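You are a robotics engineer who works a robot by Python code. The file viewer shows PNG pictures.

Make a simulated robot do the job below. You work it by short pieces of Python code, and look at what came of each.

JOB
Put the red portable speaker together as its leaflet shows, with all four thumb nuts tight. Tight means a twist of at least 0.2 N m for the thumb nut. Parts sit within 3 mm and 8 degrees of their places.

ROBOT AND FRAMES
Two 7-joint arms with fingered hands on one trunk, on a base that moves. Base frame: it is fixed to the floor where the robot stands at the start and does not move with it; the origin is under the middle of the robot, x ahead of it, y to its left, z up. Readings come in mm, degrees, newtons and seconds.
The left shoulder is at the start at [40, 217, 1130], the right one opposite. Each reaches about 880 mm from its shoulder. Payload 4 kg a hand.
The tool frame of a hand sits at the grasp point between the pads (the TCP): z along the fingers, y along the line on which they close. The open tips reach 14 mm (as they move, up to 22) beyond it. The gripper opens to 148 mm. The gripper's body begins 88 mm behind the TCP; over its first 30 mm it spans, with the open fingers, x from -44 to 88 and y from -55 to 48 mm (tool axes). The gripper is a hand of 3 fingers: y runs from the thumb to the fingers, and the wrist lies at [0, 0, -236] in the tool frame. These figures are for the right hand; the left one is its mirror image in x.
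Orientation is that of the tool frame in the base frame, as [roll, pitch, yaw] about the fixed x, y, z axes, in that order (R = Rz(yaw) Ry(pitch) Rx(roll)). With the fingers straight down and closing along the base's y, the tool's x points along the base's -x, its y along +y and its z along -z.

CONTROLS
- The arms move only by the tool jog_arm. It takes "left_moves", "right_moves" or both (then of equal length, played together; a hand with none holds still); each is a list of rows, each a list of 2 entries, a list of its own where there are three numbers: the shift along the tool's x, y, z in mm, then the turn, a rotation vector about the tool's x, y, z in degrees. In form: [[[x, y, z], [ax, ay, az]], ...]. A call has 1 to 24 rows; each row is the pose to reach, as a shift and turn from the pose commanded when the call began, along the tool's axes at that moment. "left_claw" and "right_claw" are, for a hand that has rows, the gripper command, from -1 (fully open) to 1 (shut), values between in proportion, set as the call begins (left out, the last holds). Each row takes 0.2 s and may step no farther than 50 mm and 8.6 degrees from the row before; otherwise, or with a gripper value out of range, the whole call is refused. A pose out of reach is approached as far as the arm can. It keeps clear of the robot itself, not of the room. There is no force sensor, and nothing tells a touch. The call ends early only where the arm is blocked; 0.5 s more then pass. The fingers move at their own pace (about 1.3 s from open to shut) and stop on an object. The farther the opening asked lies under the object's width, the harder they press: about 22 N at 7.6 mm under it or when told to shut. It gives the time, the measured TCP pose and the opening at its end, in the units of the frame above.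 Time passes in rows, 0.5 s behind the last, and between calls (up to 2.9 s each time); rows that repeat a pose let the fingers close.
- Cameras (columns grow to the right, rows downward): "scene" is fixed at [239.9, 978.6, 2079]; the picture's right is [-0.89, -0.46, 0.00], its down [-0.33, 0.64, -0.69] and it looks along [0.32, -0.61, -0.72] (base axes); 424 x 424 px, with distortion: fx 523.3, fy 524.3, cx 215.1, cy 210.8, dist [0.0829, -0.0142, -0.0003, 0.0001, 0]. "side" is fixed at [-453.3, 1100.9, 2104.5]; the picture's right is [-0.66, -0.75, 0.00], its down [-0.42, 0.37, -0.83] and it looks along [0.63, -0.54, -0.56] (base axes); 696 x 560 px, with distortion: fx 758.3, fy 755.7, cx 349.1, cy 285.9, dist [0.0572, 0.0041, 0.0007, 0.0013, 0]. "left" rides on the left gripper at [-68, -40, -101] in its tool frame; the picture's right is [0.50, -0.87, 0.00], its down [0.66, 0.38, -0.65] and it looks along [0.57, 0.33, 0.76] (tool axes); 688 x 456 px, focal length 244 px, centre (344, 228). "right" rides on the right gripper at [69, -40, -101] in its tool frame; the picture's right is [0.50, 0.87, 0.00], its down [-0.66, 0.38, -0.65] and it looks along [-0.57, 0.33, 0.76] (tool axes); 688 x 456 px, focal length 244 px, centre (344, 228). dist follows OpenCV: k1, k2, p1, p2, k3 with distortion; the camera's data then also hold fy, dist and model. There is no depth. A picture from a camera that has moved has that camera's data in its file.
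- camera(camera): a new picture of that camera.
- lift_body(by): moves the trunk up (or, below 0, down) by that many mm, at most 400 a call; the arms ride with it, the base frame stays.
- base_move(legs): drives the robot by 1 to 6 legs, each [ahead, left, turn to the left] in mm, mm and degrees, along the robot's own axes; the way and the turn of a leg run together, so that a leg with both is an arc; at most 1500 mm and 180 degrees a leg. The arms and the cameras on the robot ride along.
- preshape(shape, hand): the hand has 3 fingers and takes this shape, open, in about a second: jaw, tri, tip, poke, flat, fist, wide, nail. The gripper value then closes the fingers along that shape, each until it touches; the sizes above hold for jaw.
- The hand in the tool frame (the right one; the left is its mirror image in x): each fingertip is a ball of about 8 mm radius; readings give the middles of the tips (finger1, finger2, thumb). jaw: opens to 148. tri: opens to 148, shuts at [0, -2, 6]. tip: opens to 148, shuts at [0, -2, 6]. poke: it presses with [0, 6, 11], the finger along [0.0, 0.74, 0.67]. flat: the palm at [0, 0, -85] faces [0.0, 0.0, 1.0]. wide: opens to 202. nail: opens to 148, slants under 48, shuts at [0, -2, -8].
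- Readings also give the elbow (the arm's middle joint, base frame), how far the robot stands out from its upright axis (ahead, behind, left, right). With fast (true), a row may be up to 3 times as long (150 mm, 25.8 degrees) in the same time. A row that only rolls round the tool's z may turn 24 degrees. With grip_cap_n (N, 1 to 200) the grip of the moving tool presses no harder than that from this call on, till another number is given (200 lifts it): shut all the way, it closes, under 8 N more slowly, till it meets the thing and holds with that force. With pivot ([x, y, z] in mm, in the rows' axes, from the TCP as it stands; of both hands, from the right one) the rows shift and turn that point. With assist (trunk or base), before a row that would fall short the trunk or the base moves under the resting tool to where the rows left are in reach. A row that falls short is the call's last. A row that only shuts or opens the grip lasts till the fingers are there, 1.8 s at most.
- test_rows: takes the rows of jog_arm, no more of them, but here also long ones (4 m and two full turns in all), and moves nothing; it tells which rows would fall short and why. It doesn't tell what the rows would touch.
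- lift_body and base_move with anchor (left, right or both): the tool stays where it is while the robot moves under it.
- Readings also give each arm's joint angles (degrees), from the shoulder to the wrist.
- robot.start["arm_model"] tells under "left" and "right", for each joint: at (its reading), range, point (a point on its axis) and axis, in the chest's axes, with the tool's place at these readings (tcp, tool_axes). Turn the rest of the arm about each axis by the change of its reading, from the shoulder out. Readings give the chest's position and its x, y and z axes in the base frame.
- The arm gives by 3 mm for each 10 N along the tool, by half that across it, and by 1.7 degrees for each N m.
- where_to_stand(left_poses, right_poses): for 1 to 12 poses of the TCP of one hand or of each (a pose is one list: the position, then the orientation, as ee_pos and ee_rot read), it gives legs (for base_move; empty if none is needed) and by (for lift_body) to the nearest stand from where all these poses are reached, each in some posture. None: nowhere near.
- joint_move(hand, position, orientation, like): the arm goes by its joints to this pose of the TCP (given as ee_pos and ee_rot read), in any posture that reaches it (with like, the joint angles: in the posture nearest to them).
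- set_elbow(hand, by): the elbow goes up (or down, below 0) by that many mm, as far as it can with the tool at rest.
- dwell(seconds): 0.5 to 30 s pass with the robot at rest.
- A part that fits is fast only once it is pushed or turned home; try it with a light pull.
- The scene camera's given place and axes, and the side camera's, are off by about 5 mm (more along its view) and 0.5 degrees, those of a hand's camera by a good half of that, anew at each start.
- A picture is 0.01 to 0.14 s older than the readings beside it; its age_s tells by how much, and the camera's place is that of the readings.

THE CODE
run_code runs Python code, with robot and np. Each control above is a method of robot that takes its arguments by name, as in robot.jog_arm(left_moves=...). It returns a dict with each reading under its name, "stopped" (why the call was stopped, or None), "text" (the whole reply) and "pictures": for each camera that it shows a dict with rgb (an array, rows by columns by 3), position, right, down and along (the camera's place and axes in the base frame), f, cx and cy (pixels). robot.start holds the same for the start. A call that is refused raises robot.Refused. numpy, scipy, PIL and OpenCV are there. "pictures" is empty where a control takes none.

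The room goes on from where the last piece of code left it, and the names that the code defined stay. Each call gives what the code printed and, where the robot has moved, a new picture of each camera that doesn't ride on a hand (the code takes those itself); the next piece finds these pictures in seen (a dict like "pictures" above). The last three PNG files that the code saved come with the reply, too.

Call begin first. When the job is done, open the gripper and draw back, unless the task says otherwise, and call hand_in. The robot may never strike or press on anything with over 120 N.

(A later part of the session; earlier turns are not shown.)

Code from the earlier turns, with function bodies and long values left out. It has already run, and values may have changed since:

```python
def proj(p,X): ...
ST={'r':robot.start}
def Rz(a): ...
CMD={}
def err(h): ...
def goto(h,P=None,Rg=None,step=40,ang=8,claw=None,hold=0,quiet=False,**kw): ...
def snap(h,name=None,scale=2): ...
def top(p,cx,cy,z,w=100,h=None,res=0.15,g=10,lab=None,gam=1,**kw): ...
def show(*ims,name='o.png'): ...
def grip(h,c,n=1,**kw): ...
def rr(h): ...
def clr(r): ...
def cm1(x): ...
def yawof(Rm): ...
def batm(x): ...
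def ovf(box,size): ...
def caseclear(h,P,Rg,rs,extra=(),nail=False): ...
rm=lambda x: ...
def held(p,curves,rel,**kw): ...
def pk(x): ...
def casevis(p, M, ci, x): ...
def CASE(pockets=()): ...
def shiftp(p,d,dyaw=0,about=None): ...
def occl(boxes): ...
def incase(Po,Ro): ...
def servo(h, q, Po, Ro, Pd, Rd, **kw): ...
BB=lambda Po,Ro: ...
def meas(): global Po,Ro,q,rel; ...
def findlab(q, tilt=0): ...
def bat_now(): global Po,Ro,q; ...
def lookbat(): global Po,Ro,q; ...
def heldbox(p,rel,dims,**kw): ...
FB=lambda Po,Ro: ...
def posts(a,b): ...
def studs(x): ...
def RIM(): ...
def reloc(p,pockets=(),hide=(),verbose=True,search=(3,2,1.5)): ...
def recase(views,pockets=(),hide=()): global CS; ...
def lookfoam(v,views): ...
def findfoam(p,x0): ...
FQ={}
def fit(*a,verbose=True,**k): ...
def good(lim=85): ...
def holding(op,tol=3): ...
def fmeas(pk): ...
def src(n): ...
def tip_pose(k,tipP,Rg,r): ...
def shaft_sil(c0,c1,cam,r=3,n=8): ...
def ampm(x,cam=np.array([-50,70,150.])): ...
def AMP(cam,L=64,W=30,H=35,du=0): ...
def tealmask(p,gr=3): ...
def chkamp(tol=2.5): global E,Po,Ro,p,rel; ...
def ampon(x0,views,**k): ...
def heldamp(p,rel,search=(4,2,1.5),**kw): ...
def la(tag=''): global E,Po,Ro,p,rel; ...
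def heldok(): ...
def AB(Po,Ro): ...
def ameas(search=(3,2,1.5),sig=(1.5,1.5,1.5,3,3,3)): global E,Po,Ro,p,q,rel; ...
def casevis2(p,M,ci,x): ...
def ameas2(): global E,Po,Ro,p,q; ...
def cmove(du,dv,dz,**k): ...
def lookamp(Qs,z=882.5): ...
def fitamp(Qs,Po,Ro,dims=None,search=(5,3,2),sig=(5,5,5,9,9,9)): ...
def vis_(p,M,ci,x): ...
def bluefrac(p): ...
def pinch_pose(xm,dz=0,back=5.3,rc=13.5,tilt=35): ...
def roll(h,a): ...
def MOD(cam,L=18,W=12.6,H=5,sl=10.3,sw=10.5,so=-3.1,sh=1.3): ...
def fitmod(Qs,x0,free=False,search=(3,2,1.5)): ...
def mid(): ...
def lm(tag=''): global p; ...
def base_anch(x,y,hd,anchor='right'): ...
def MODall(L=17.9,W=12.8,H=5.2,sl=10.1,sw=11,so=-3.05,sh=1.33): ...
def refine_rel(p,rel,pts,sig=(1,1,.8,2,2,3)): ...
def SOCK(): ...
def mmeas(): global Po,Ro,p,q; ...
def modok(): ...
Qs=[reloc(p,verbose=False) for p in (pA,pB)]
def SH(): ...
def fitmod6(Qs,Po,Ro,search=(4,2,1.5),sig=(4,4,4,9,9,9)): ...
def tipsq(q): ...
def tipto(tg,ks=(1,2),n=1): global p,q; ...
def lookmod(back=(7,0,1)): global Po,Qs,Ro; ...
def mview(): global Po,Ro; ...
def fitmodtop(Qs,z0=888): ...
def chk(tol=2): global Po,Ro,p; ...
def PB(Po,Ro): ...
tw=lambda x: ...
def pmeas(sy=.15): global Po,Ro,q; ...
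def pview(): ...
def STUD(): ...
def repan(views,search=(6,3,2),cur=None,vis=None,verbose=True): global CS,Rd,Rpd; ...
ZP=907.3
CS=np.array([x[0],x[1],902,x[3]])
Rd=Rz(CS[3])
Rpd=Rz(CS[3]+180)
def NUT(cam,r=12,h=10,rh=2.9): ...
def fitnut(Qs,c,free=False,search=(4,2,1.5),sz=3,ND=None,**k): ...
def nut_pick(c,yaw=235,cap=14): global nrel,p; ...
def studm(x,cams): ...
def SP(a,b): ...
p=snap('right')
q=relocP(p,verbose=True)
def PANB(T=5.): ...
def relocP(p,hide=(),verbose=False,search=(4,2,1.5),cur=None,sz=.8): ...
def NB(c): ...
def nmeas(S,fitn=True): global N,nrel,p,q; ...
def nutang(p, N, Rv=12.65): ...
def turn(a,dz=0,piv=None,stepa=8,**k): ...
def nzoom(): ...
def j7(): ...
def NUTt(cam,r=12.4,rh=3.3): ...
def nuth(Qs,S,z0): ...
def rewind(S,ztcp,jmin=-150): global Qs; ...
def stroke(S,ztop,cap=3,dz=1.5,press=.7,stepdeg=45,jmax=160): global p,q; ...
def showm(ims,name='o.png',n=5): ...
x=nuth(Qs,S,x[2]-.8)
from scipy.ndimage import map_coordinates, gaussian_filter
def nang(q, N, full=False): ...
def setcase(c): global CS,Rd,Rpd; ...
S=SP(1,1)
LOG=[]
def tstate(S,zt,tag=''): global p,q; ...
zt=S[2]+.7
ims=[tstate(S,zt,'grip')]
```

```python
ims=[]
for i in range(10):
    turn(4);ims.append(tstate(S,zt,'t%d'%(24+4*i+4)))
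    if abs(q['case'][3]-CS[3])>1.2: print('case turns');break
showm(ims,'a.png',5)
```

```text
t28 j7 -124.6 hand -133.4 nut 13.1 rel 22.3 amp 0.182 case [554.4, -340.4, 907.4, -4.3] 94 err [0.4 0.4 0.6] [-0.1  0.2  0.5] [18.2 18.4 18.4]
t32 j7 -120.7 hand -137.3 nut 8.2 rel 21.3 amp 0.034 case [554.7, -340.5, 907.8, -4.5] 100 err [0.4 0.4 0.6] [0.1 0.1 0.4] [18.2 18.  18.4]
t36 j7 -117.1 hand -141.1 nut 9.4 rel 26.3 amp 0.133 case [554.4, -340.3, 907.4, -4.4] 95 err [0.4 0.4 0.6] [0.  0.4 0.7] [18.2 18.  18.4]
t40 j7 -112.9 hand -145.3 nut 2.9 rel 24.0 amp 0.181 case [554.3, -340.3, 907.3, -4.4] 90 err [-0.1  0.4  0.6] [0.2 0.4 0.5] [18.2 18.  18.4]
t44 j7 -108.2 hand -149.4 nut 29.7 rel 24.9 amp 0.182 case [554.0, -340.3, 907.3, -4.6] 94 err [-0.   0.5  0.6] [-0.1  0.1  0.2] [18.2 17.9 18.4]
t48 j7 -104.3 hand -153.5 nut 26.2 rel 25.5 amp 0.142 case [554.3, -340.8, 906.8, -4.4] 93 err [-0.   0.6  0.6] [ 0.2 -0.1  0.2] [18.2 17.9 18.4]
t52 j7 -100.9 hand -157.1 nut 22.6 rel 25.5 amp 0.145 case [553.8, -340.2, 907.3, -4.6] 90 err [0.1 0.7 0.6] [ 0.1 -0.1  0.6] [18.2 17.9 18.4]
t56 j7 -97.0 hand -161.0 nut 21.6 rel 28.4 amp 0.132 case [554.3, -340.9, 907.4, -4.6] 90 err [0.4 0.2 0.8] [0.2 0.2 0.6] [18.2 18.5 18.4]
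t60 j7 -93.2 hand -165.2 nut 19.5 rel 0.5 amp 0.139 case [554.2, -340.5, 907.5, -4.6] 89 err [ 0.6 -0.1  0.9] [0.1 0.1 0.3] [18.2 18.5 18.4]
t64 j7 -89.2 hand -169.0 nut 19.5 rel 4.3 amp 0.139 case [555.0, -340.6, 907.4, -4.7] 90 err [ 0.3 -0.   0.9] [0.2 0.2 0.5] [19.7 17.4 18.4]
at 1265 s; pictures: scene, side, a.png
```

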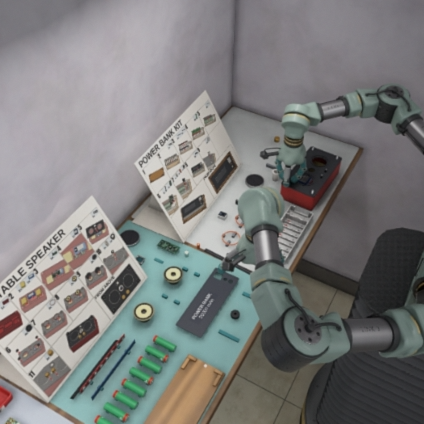

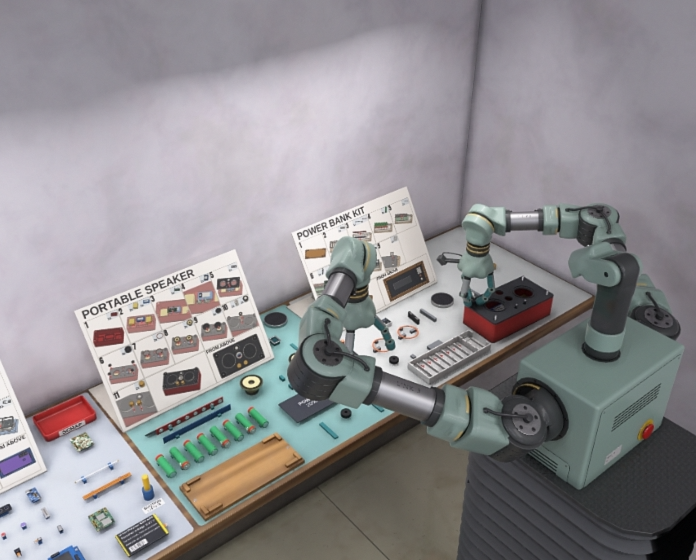

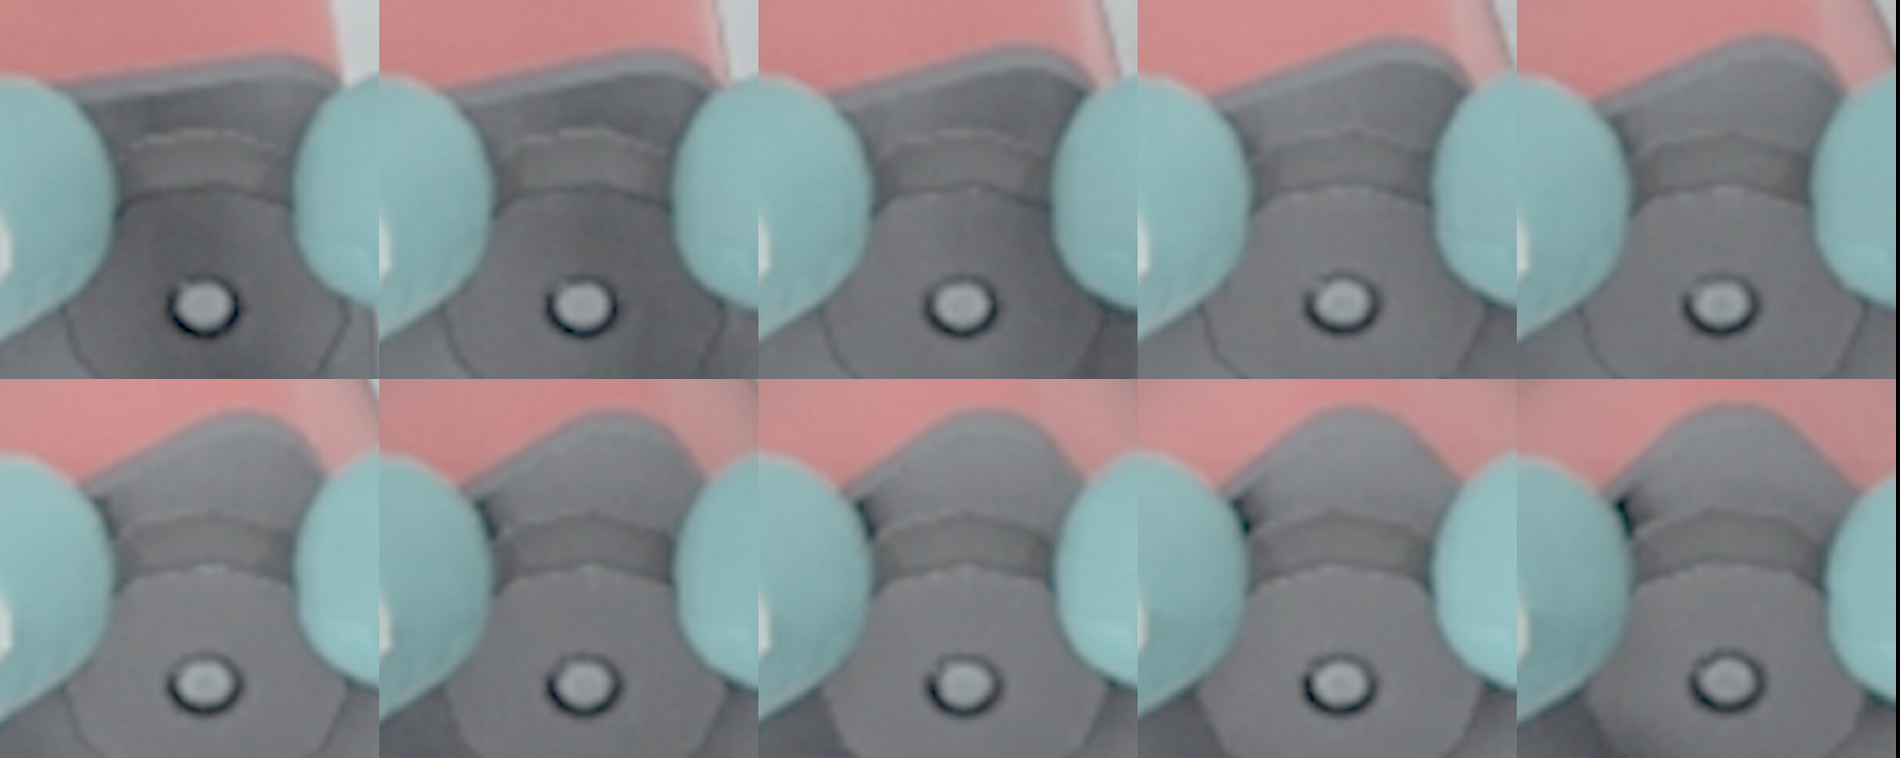

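```python
print('loaded lag',np.mean([l[4][1][2] for l in LOG[-10:]]))
grip('right',clr(28),3);tstate(S,zt,'rel')
es=[]
for i in range(10):
    turn(4);es.append(err('right')[1][2])
print(np.round(es,2),np.mean(es))
im=tstate(S,zt,'free');print(q['T'][0]-S)
```

```text
loaded lag 0.45508935140245815
rel j7 -89.1 hand -169.4 nut 19.6 rel 4.8 amp 0.127 case [554.9, -340.9, 907.0, -4.6] 93 err [ 0.2 -0.   0.9] [0.1 0.1 0.2] [27.7 27.3 27.5]
[0.2 0.2 0.  0.2 0.  0.  0.3 0.2 0.  0.1] 0.12529072533327887
free j7 -50.1 hand 150.4 nut 16.5 rel 11.9 amp 0.156 case [554.8, -340.5, 907.1, -4.4] 92 err [-0.1 -0.6 -0. ] [0.2 0.5 0.1] [27.7 27.3 27.5]
[-0.6 -1.1  4.1]
at 1274 s; pictures: scene, side
```

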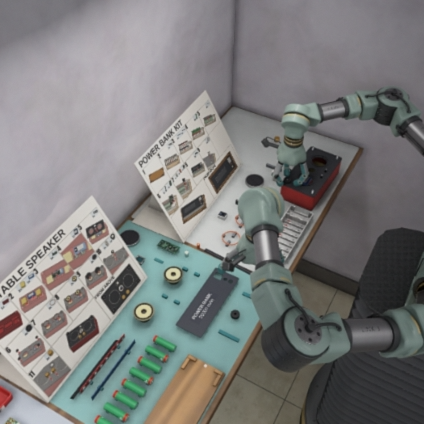

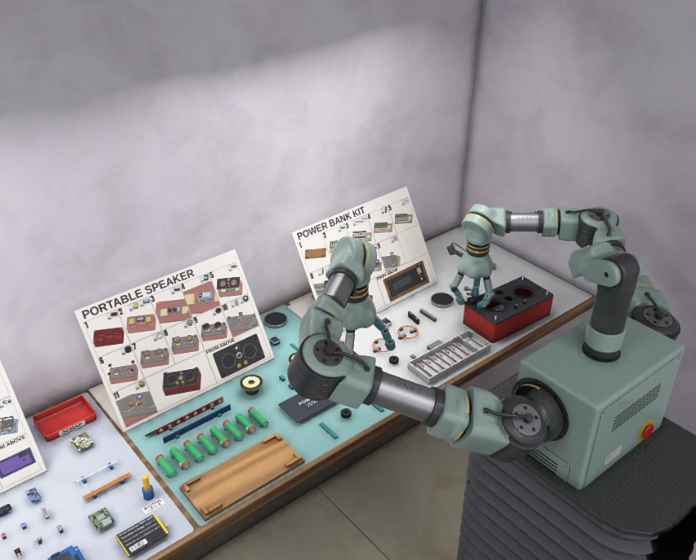

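```python
setcase([554.7,-340.7,0,-4.5]);S=SP(1,1)
im=tstate(S,zt,'free');d=S+[0,0,3.9]-q['T'][0];print(d)
if np.linalg.norm(d[:2])>.9: goto('right',CMD['right'][0]+d*.6,quiet=True)
grip('right',1,3,grip_cap_n=22);ims=[tstate(S,zt,'grip')]
for i in range(12):
    turn(4);ims.append(tstate(S,zt,'t%d'%(4*i+4)))
    if abs(q['case'][3]-CS[3])>1.2: print('case turns');break
showm(ims,'a.png',5)
```

```text
free j7 -50.1 hand 150.0 nut 15.8 rel 11.3 amp 0.146 case [554.8, -340.5, 907.1, -4.4] 93 err [-0.1 -0.6 -0. ] [0.2 0.5 0.1] [27.7 27.3 27.5]
[ 0.6  1.2 -0.2]
grip j7 -50.1 hand 150.1 nut 22.3 rel 17.7 amp 0.07 case [554.5, -340.9, 907.2, -4.4] 95 err [1.1 1.  0.9] [0.2 0.5 0.2] [19.6 16.8 16.8]
t4 j7 -46.1 hand 146.0 nut 21.0 rel 20.5 amp 0.156 case [554.4, -340.9, 907.0, -4.6] 90 err [1.2 0.9 0.8] [ 0.1  0.4 -0.1] [18.9 16.8 16.8]
t8 j7 -42.2 hand 142.3 nut 23.2 rel 26.4 amp 0.171 case [554.5, -340.9, 906.9, -4.6] 91 err [1.2 1.  0.5] [-0.1  0.2  0.2] [18.6 16.8 16.8]
t12 j7 -38.4 hand 138.7 nut 22.6 rel 29.4 amp 0.119 case [554.1, -341.0, 907.1, -4.8] 95 err [0.  0.4 0.1] [-0.1  0.1  0.4] [19.2 16.7 16.8]
t16 j7 -35.0 hand 135.2 nut 18.2 rel 28.5 amp 0.063 case [553.0, -341.9, 907.4, -5.1] 99 err [ 0.2 -0.8  2. ] [-0.1  0.1  0.7] [19.6 16.3 15.5]
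t20 j7 -31.0 hand 131.3 nut 17.1 rel 1.3 amp 0.097 case [552.2, -342.8, 907.5, -5.3] 100 err [ 0.7 -1.   2.2] [-0.2  0.1  0.5] [20.7 15.9 14.2]
t24 j7 -26.9 hand 127.1 nut 20.8 rel 9.2 amp 0.089 case [552.3, -341.0, 907.9, -5.2] 89 err [ 0.3 -0.9  2.2] [-0.4  0.2  0.3] [21.5 16.2 12.4]
t28 j7 -22.9 hand 121.7 nut 25.5 rel 19.3 amp 0.072 case [553.5, -340.6, 907.0, -3.8] 76 err [ 0.3 -0.9  2.1] [-0.  -0.1  0.4] [21.5 16.2 13.8]
t32 j7 -19.2 hand 119.1 nut 19.8 rel 16.2 amp 0.279 case [551.6, -341.0, 907.4, -4.9] 79 err [ 0.  -0.9  2.2] [-0.1 -0.   0.7] [21.5 16.2 13.8]
t36 j7 -15.4 hand 115.0 nut 24.6 rel 25.1 amp 0.272 case [551.8, -340.8, 907.6, -4.9] 79 err [-0.1 -1.   2.2] [-0.3  0.1  0.5] [20.9 16.2 13.8]
t40 j7 -11.3 hand 109.4 nut 18.2 rel 24.3 amp 0.141 case [553.1, -341.8, 906.3, -3.4] 89 err [ 0.1 -1.2  2. ] [-0.4 -0.1  0.5] [20.9 16.2 13.8]
t44 j7 -7.5 hand 106.9 nut 4.8 rel 13.4 amp 0.743 case [555.5, -340.3, 907.4, -5.0] 78 err [ 1.6 -1.2  0.9] [-0.3 -0.1  0.4] [20.2 17.5 13.8]
t48 j7 -4.2 hand 103.3 nut 4.7 rel 16.9 amp 0.316 case [554.2, -340.7, 907.2, -5.2] 69 err [ 1.4 -0.8  0.7] [0.2 0.  0.6] [20.  18.4 12.7]
at 1286 s; pictures: scene, side, a.png
```

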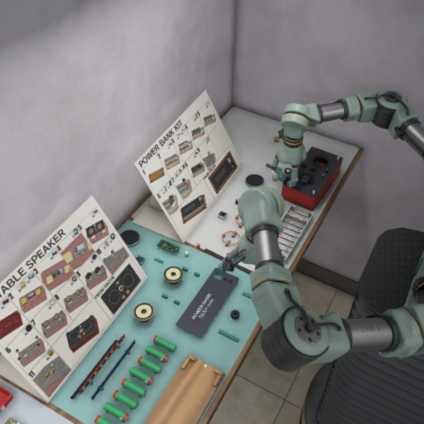

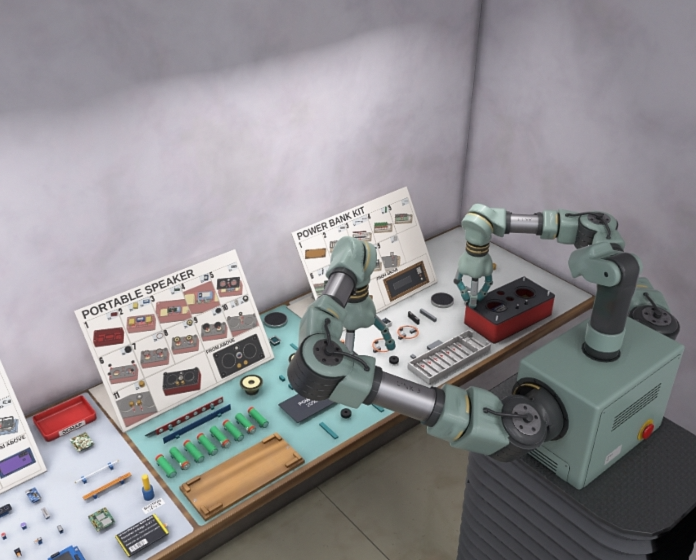

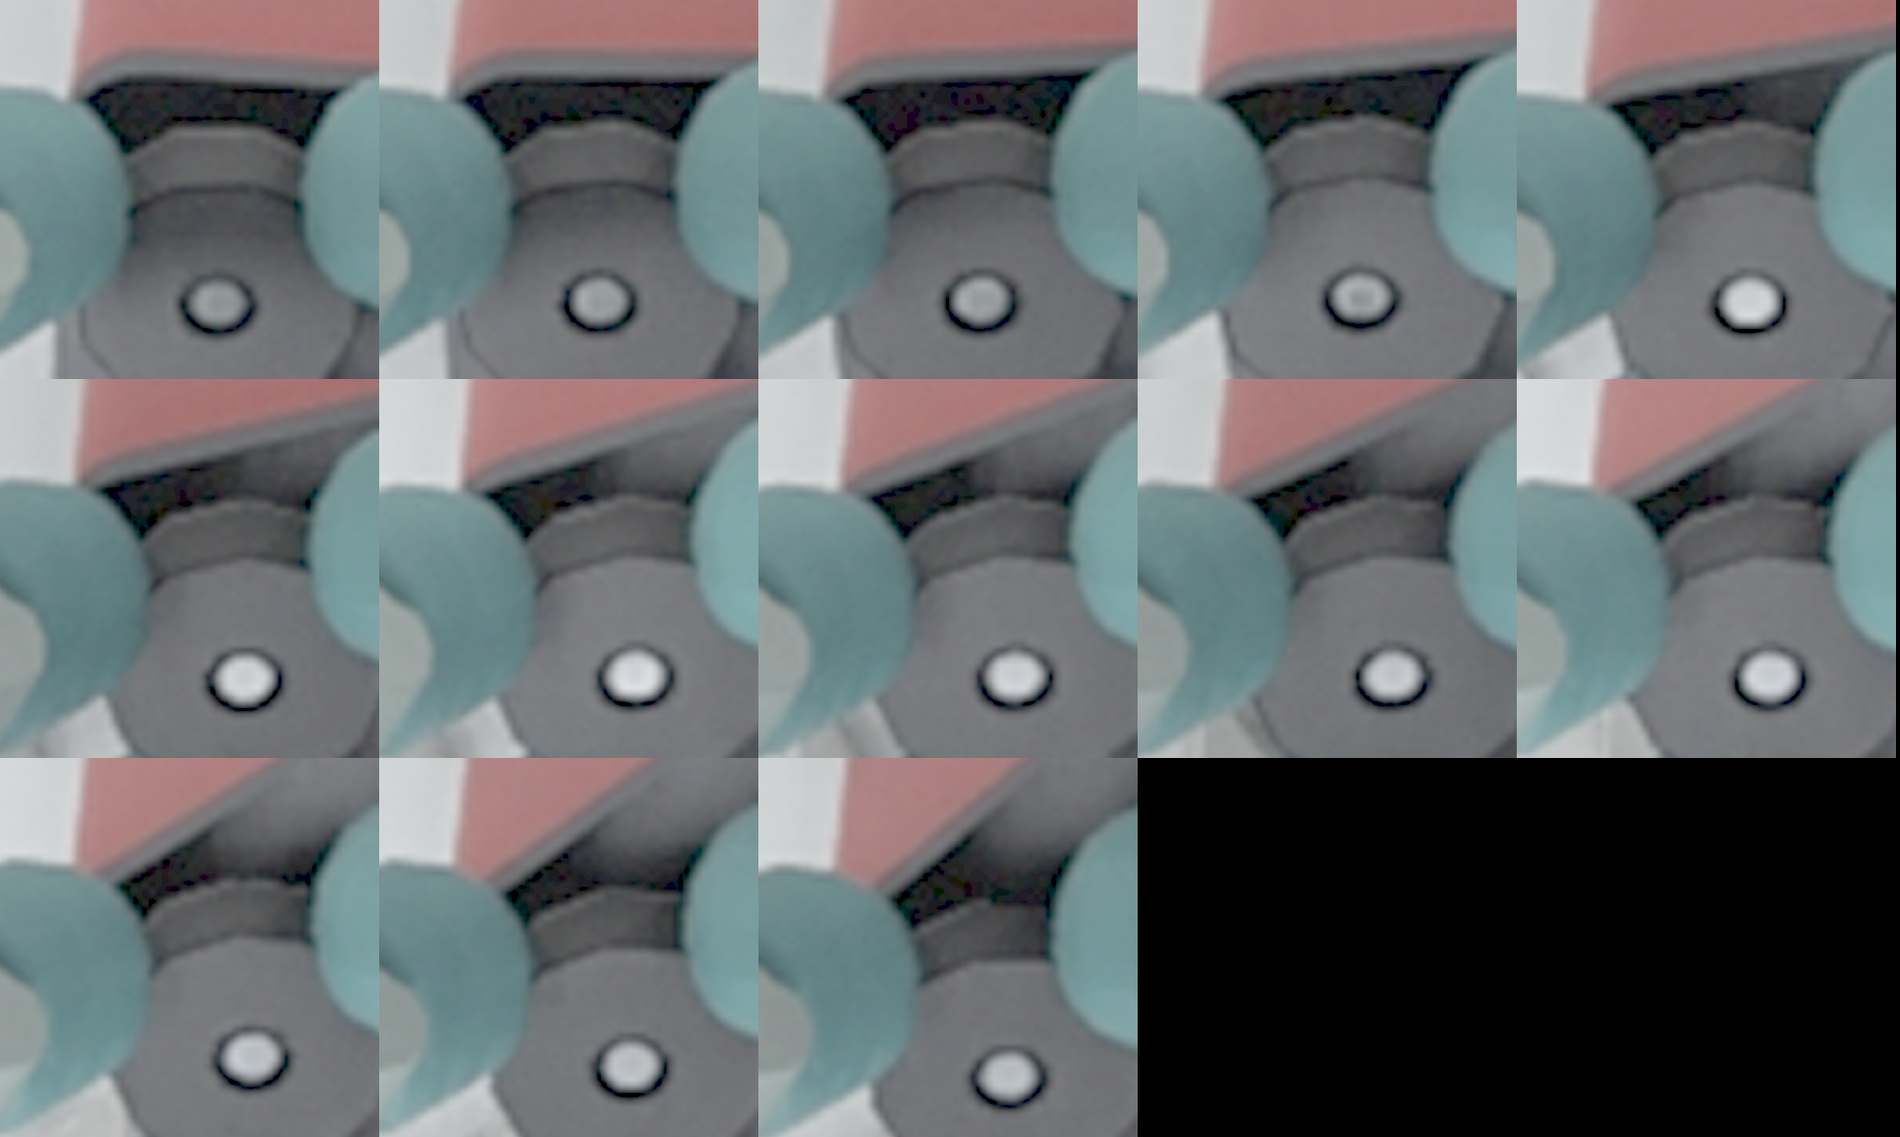

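```python
grip('right',clr(30),3);goto('right',CMD['right'][0]+[0,0,10],step=5);goto('right',CMD['right'][0]+[0,0,50])
p=snap('right');tealmask(p)
show(top(p,555,-340,ZP,340,260,res=.3,g=20,gam=.6),p['rgb'],name='a.png')
```

```text
at 1289 s; pictures: scene, side, a.png
```

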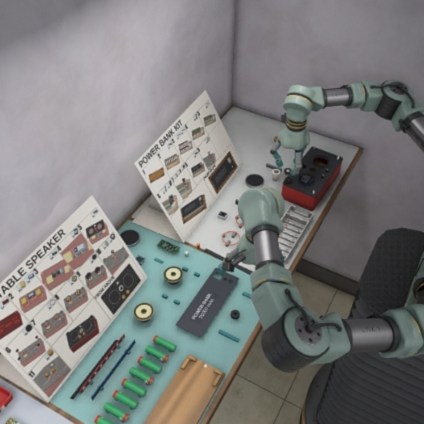

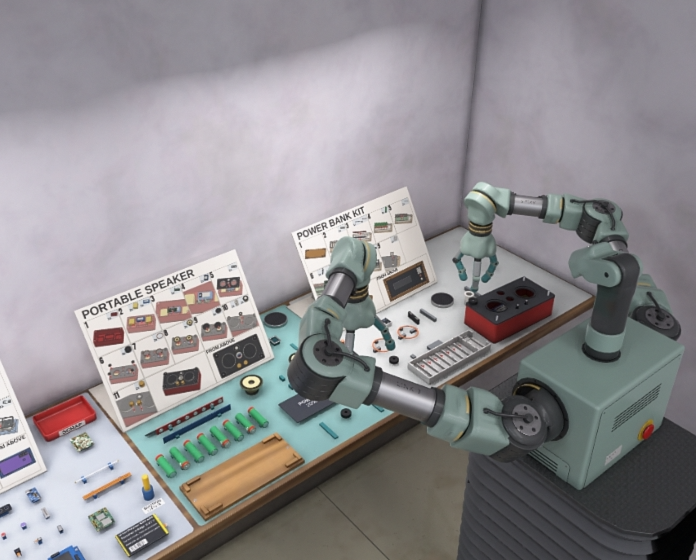

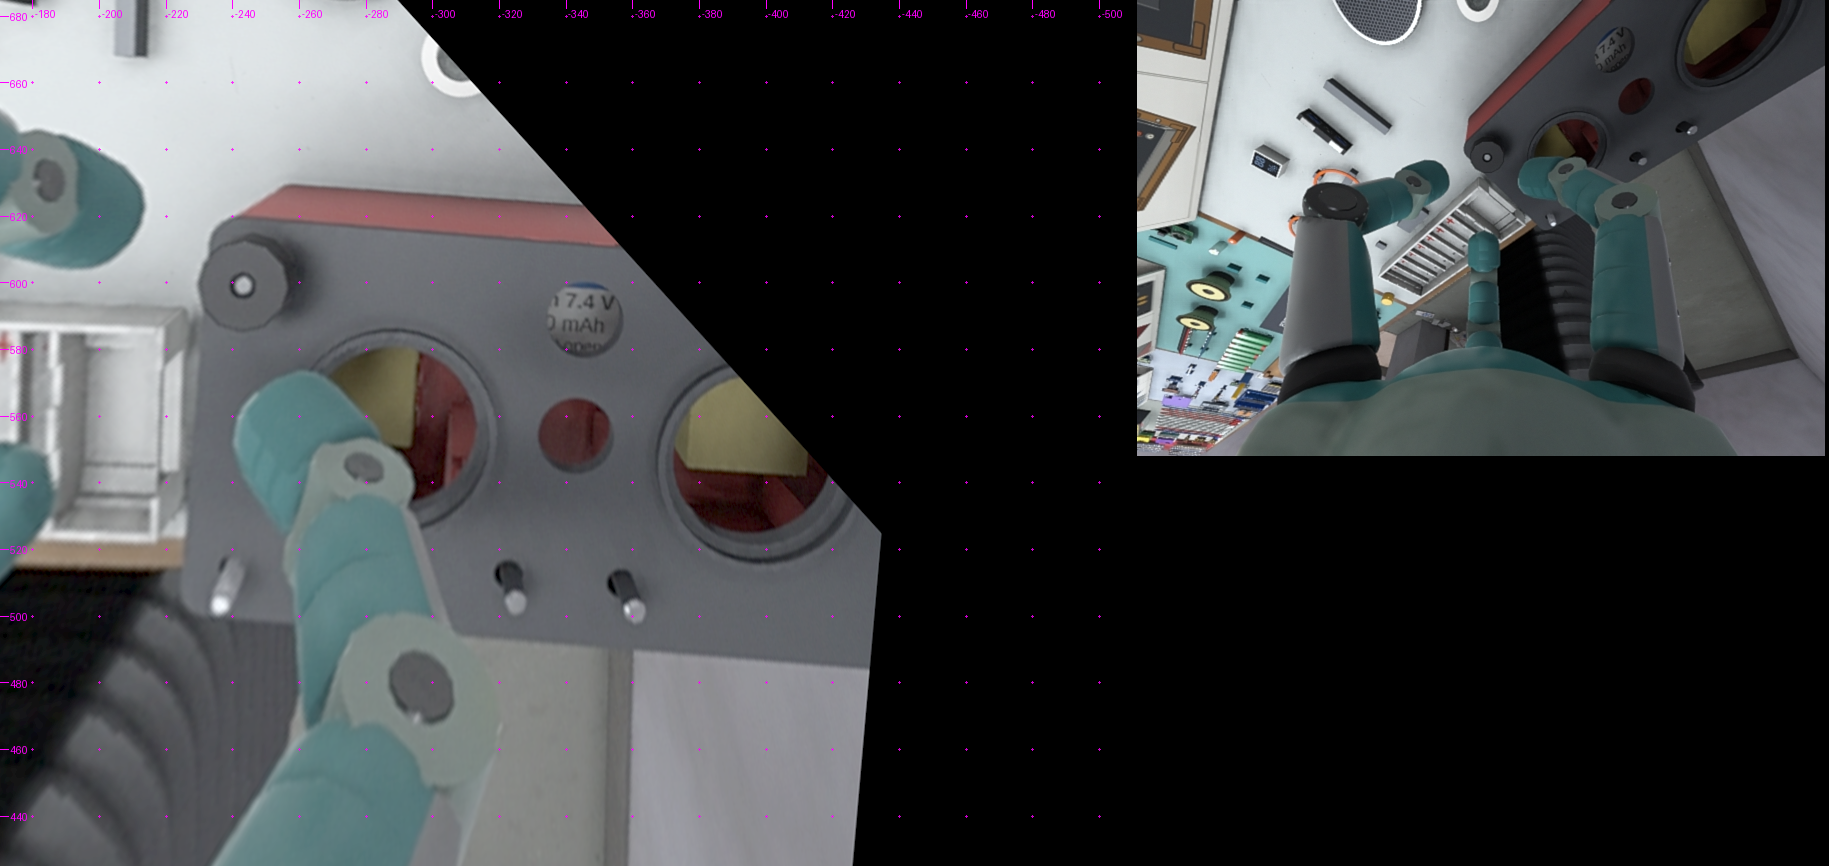

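```python
setcase([551.5,-342,0,-4.6]);q=relocP(p,search=(6,3,2));print(q['case'],FQ['txt']);setcase(q['case']);S=SP(1,1)
def nview(S,zt,n=3,step=70,jlo=-150):
    # open hand round the nut; n views; returns nut position and facet phase in the case frame
    global Qs
    Qs=[];sg=-1 if j7()>jlo+step*(n-1)*.95 else 1
    for k in range(n):
        if k: turn(sg*step,0,None,stepa=23)
        Qs.append(relocP(snap('right'),[NB(np.array([S[0],S[1],zt]))]))
    x=nuth(Qs,S,zt);A=[nang(k,x) for k in Qs];ph=np.degrees(np.angle(sum(a[1]*np.exp(1j*np.radians(a[0]*12)) for a in A)))/12
    c=np.mean([k['case'] for k in Qs],0);print('phase %.1f'%((ph-CS[3])%30),[(round(float((a[0]-CS[3])%30),1),float(a[1])) for a in A],'case',c.round(2),'j7',j7())
    setcase(c);return x
goto('right',[S[0],S[1],935],claw=clr(28));goto('right',[S[0],S[1],925],step=5)
x=nview(S,zt,3,65);S=SP(1,1)
print(ST['r']['right_fingertips'])
```

```text
[ 551.  -342.6  906.7   -4.6] fit [551.0, -342.62, 906.71, -4.57] n [109] med 0.16 in 90%
nut top - stud [0.34, -1.05, 0.7] [61, 49, 57] med 0.37 in 90%
phase 2.2 [(1.6, 0.143), (2.7, 0.144), (2.3, 0.19)] case [ 550.8 -342.1  907.4   -4.5] j7 -129.6
[[24.2, 14.0, 6.7], [-23.4, 14.1, 6.3], [-0.3, -27.0, 6.4]]
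at 1294 s; pictures: scene, side
```

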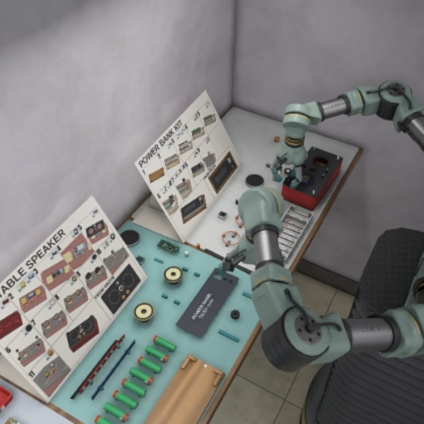

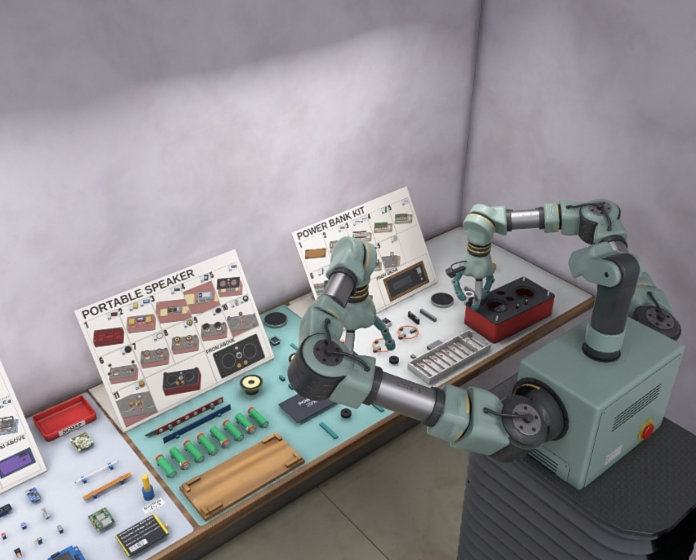

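```python
def tipdev():
    t=np.array(ST['r']['right_fingertips']);a=np.degrees(np.arctan2(t[:,1],t[:,0]))-[30,150,-90];r=np.linalg.norm(t[:,:2],axis=1)
    return (np.radians(a)*r).round(1),r.round(1),t[:,2].round(1)
PICS=[]
def tstate(N,tag=''):
    global p,q
    p=snap('right');q=relocP(p,[NB(N)]);e=err('right');hy=yawof(q['T'][1])
    try:
        xx,_=fitnut([q],N,sz=.3,search=(2,1.5),verbose=False);a=nang(q,xx)
    except Exception as ex: a=(0,0)
    d=tipdev();PICS.append(q)
    print(tag,'j7',j7(),'nut %.1f'%((a[0]-CS[3])%30),'rel %.1f'%((a[0]-hy)%30),'a %.2f'%a[1],'case',(q['case']-[CS[0],CS[1],ZP,CS[3]]).round(1).tolist(),int(FQ['in']),'tcp-N',(q['T'][0]-N).round(1).tolist(),'ez %.1f'%e[0][2],'lag %.2f'%e[1][2],'tan',d[0].tolist(),'r',d[1].tolist())
    LOG.append((tag,hy,a[0]-CS[3],q['case'].copy(),e,d));return nzoom()
def center(N,ztcp,tol=.7,n=3):
    global p,q
    for k in range(n):
        p=snap('right');q=relocP(p,[NB(N)]);d=np.array([N[0],N[1],ztcp])-q['T'][0]
        if np.abs(d).max()<tol: break
        goto('right',CMD['right'][0]+d*(.8 if np.abs(d).max()>2 else .6),quiet=True)
    return d
N1=S+[.34,-1.05,.7]
print(center(N1,922.9));ims=[tstate(N1,'open')]
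grip('right',1,3,grip_cap_n=16);ims.append(tstate(N1,'grip'))
for i in range(8):
    turn(4);ims.append(tstate(N1,'t%d'%(4*i+4)))
    if abs(q['case'][3]-CS[3])>1.2 or np.linalg.norm(q['case'][:2]-CS[:2])>2.5: print('case moves');break
showm(ims,'a.png',5)
```

```text
[-0.2 -0.3 -0.7]
open j7 -129.5 nut 2.7 rel 6.2 a 0.16 case [0.4, -0.5, -0.4, -0.0] 91 tcp-N [0.2, 0.3, 3.2] ez 0.1 lag 0.00 tan [0.0, -0.5, -0.3] r [28.0, 27.3, 27.0]
grip j7 -129.3 nut 4.6 rel 8.3 a 0.18 case [-0.1, -0.4, 0.1, -0.0] 88 tcp-N [0.1, 0.4, 2.3] ez -0.6 lag -0.20 tan [0.8, 0.5, 0.3] r [17.8, 18.2, 18.0]
t4 j7 -125.6 nut 29.8 rel 6.9 a 0.17 case [0.2, -0.4, -0.0, -0.2] 93 tcp-N [-0.1, 0.3, 2.3] ez -0.7 lag 0.21 tan [0.8, -1.0, 0.6] r [17.8, 17.8, 17.1]
t8 j7 -121.6 nut 1.3 rel 12.6 a 0.15 case [0.4, -0.2, 0.0, -0.2] 88 tcp-N [-0.4, 0.1, 2.2] ez -0.7 lag -0.09 tan [-1.0, -1.0, 0.6] r [18.2, 17.8, 17.1]
t12 j7 -118.0 nut 0.5 rel 15.6 a 0.05 case [0.3, 0.7, -0.1, 0.1] 77 tcp-N [-0.3, -0.3, 2.4] ez -0.4 lag 0.51 tan [-1.0, -2.2, 0.6] r [18.2, 17.8, 17.1]
t16 j7 -114.1 nut 0.8 rel 19.6 a 0.15 case [0.6, 0.2, 0.3, -0.3] 87 tcp-N [-0.8, 0.1, 2.4] ez -0.5 lag 0.41 tan [-1.9, -2.1, 0.6] r [17.4, 17.7, 17.1]
t20 j7 -110.4 nut 1.4 rel 24.0 a 0.13 case [-0.0, -0.2, 0.0, -0.4] 88 tcp-N [-0.5, 0.4, 2.6] ez -0.4 lag 0.50 tan [-1.9, -2.1, 0.6] r [17.4, 17.7, 17.1]
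t24 j7 -106.7 nut 29.4 rel 25.6 a 0.16 case [-0.3, 0.2, 0.1, -0.7] 72 tcp-N [-0.7, 0.8, 3.2] ez 0.6 lag 0.60 tan [-1.9, -1.1, 0.6] r [17.4, 18.1, 17.1]
t28 j7 -102.0 nut 24.6 rel 25.1 a 0.14 case [-0.5, 0.1, -0.1, -0.5] 71 tcp-N [-0.3, 0.7, 3.1] ez 0.3 lag 0.51 tan [-0.9, -0.2, 0.6] r [18.0, 17.3, 17.1]
t32 j7 -98.4 nut 19.5 rel 23.8 a 0.17 case [-0.1, 0.5, -0.1, -0.5] 85 tcp-N [-0.3, 0.6, 3.1] ez 0.2 lag 0.71 tan [-0.9, -0.2, 0.3] r [18.0, 17.3, 17.0]
at 1302 s; pictures: scene, side, a.png
```

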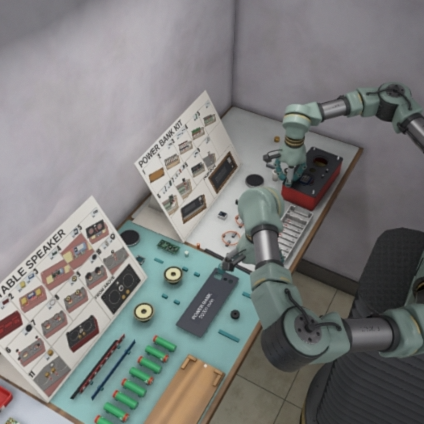

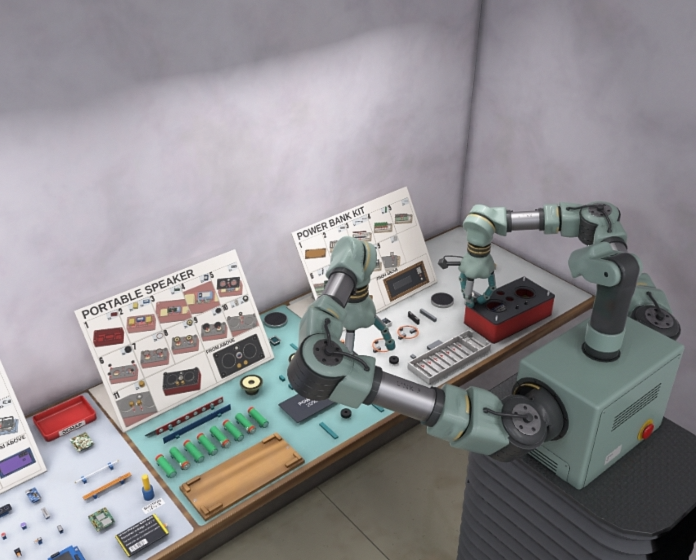

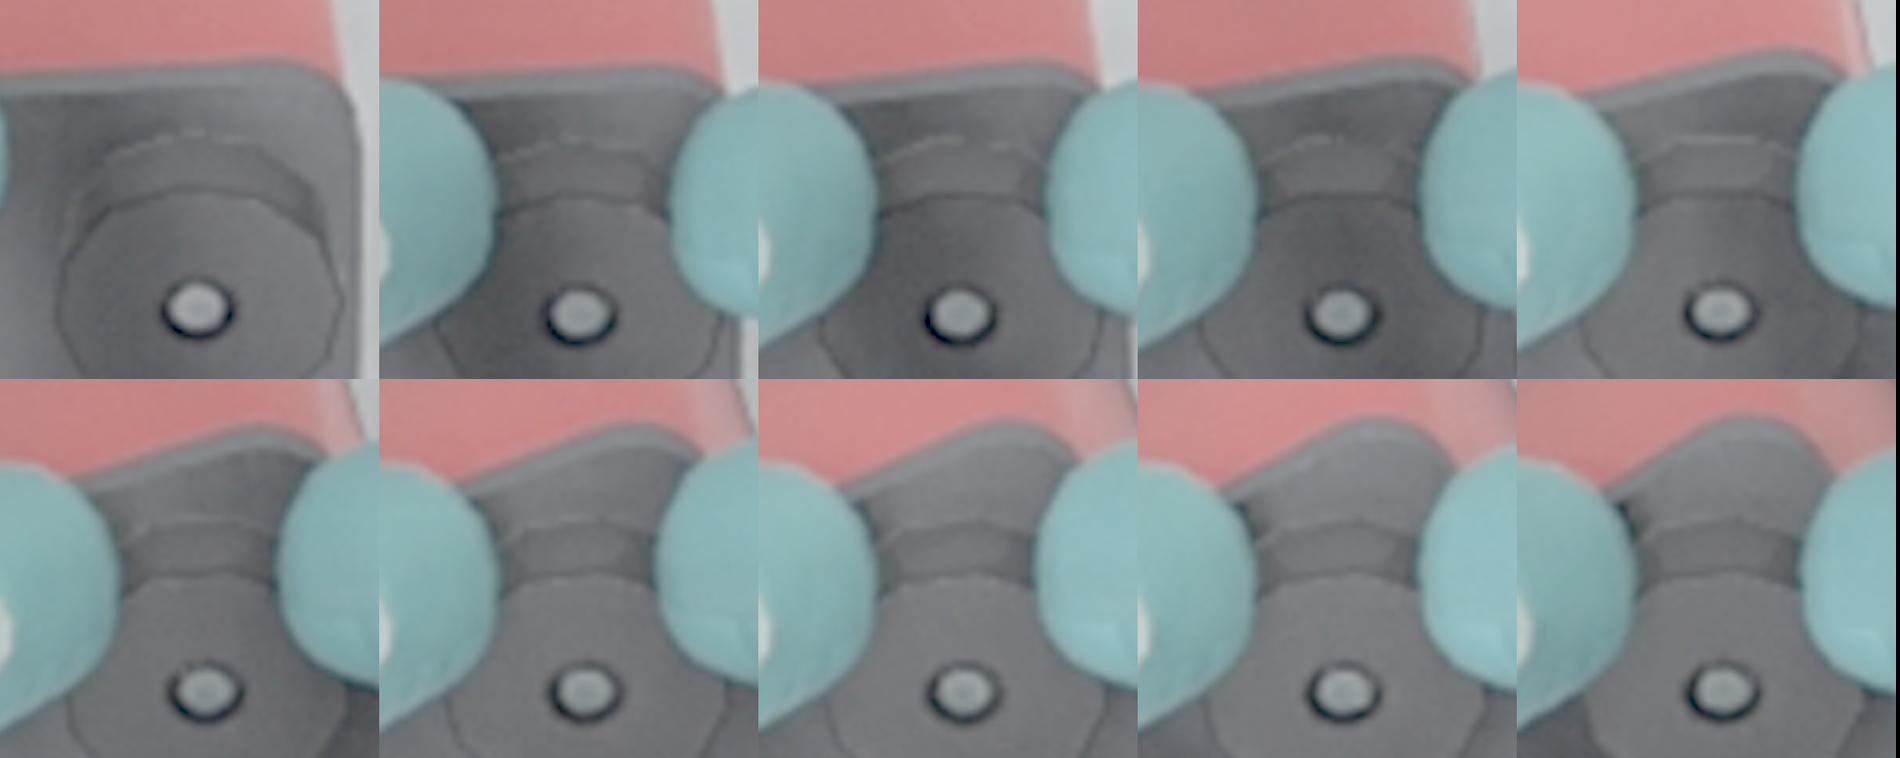

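```python
ims=[]
for i in range(8):
    turn(4);ims.append(tstate(N1,'t%d'%(4*i+36)))
    if abs(q['case'][3]-CS[3])>1.2 or np.linalg.norm(q['case'][:2]-CS[:2])>2.5 or FQ['in']<60: print('case moves');break
showm(ims,'a.png',5)
```

```text
t36 j7 -94.6 nut 15.8 rel 24.0 a 0.20 case [-0.2, 0.1, -0.4, -0.6] 82 tcp-N [-0.6, 0.6, 3.2] ez 0.5 lag 0.70 tan [-0.2, -0.2, 0.3] r [18.3, 17.3, 17.0]
t40 j7 -90.8 nut 11.7 rel 23.9 a 0.17 case [0.1, 0.4, 0.1, -0.5] 87 tcp-N [-0.4, 0.5, 2.8] ez 0.1 lag 0.81 tan [-0.5, -0.2, 0.3] r [16.7, 17.3, 17.0]
t44 j7 -87.1 nut 8.0 rel 24.0 a 0.17 case [0.1, 0.9, 0.1, -0.6] 81 tcp-N [-0.7, 0.3, 2.5] ez 0.9 lag 0.91 tan [-0.5, -0.2, 0.3] r [16.7, 17.3, 17.0]
t48 j7 -83.0 nut 3.5 rel 23.5 a 0.17 case [-0.4, 0.5, 0.3, -0.7] 75 tcp-N [-0.2, 0.6, 2.9] ez 1.1 lag 0.71 tan [-0.5, -0.2, 0.3] r [16.7, 17.3, 17.0]
t52 j7 -78.9 nut 0.9 rel 24.8 a 0.21 case [-0.8, 0.4, 0.3, -0.9] 79 tcp-N [-0.4, 0.7, 2.8] ez 1.1 lag 0.71 tan [-0.5, -0.2, 0.3] r [16.7, 17.3, 17.0]
t56 j7 -75.3 nut 29.4 rel 27.3 a 0.18 case [-0.9, 0.6, 0.4, -0.7] 82 tcp-N [-0.0, 0.6, 2.8] ez 1.1 lag 0.91 tan [-0.5, -0.3, 0.3] r [16.7, 18.7, 17.0]
t60 j7 -70.9 nut 0.6 rel 4.3 a 0.16 case [-1.7, 0.5, 1.1, 0.4] 100 tcp-N [3.2, 1.6, 3.1] ez 1.9 lag 0.31 tan [16.6, -64.0, -0.1] r [8.3, 12.5, 3.8]
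Traceback (most recent call last):
  File "code225", line 3, in <module>
    turn(4);ims.append(tstate(N1,'t%d'%(4*i+36)))
                       ~~~~~~^^^^^^^^^^^^^^^^^^^
  File "code224", line 12, in tstate
    print(tag,'j7',j7(),'nut %.1f'%((a[0]-CS[3])%30),'rel %.1f'%((a[0]-hy)%30),'a %.2f'%a[1],'case',(q['case']-[CS[0],CS[1],ZP,CS[3]]).round(1).tolist(),int(FQ['in']),'tcp-N',(q['T'][0]-N).round(1).tolist(),'ez %.1f'%e[0][2],'lag %.2f'%e[1][2],'tan',d[0].tolist(),'r',d[1].tolist())
                                                                                                                                                         ~~~^^^^^^^^^^
ValueError: cannot convert float NaN to integer
at 1308 s; pictures: scene, side
```

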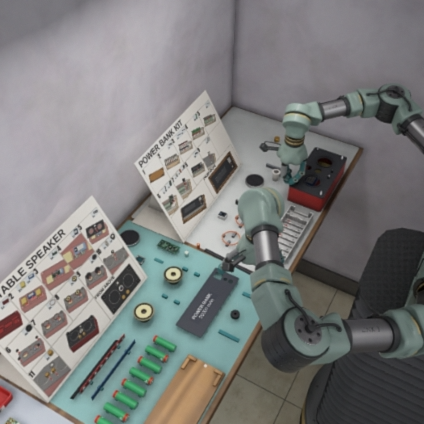

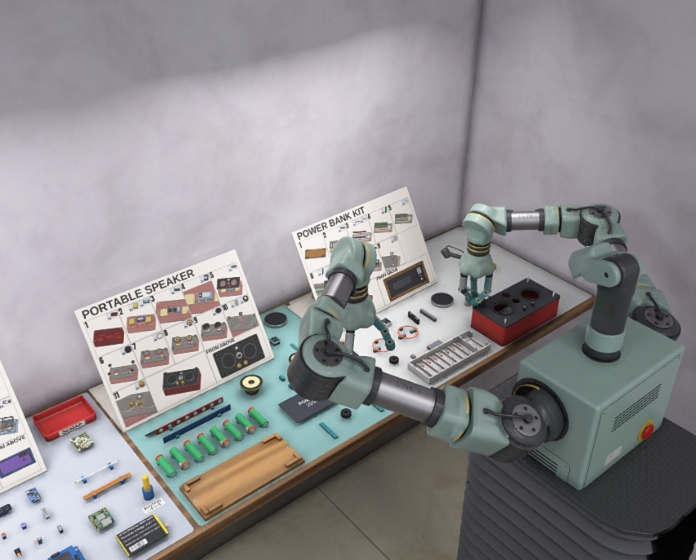

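```python
p=snap('right');p0=p;print(tipdev())
goto('right',CMD['right'][0]+[0,0,24],step=4);goto('right',CMD['right'][0]+[0,0,50],claw=clr(40))
p=snap('right');tealmask(p)
show(top(p,555,-340,ZP,340,260,res=.3,g=20,gam=.6),p0['rgb'],name='a.png')
```

```text
(array([  7.4, -62.6,   0.3]), array([ 7. , 12.2,  4. ]), array([5.6, 3.8, 6.1]))
at 1312 s; pictures: scene, side, a.png
```

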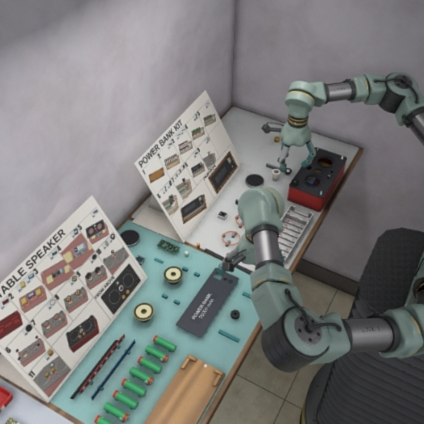

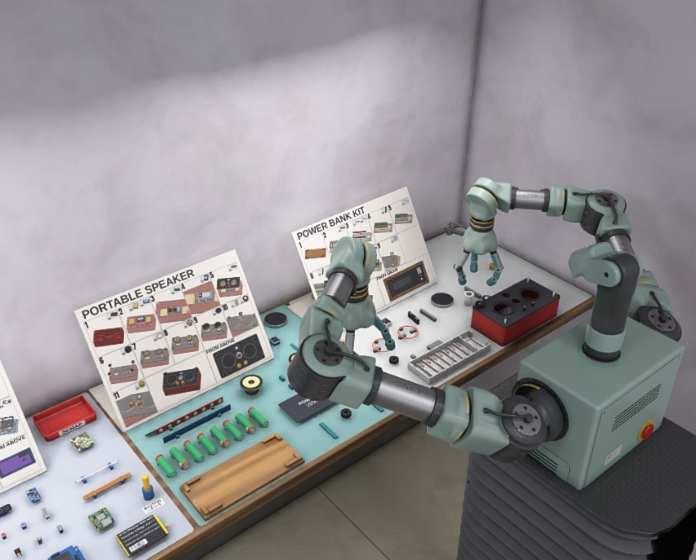

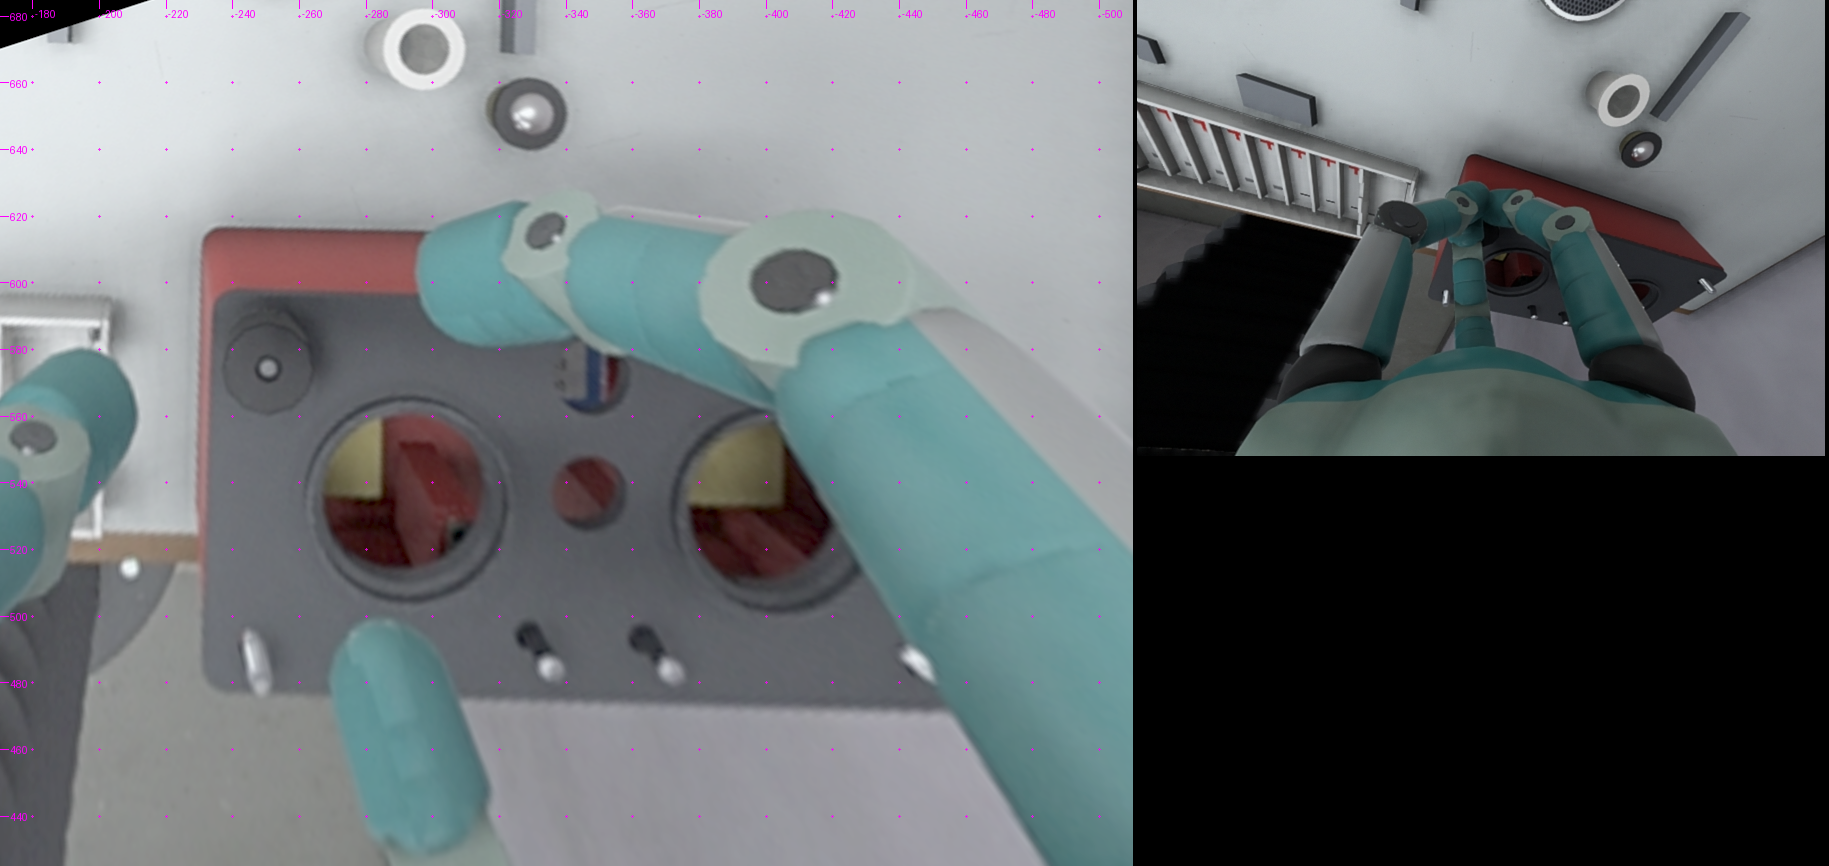

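```python
setcase([535,-346.5,0,-1.5]);q=relocP(p,search=(8,4,2));print(q['case'],FQ['txt']);setcase(q['case']);S=SP(1,1)
q=relocP(p);print(q['case'],FQ['txt']);setcase(q['case']);S=SP(1,1);print(S)
goto('right',[S[0],S[1],945],claw=clr(28));p=snap('right');q=relocP(p,[NB(S)]);print(q['case'],FQ['txt']);good(80)
goto('right',[S[0],S[1],925],step=5)
x=nview(S,zt,3,65);o=x-S;S=SP(1,1);N1=S+o
show(*[top(k,x[0],x[1],x[2],40,res=.08,g=50,gam=.45) for k in Qs],name='a.png')
```

```text
[ 533.8 -346.8  907.1   -1.4] fit [533.84, -346.84, 907.11, -1.4] n [89] med 0.16 in 90%
[ 533.8 -346.8  907.1   -1.4] fit [533.83, -346.83, 907.11, -1.41] n [88] med 0.15 in 98%
[ 580.4 -247.1  919.7]
[ 533.3 -346.8  907.2   -1.4] fit [533.33, -346.75, 907.22, -1.43] n [67] med 0.16 in 99%
nut top - stud [0.28, -0.98, 0.73] [51, 60, 55] med 0.28 in 89%
phase 1.4 [(1.6, 0.171), (0.5, 0.159), (1.9, 0.16)] case [ 533.5 -347.1  907.    -1.6] j7 61.4
at 1318 s; pictures: scene, side, a.png
```

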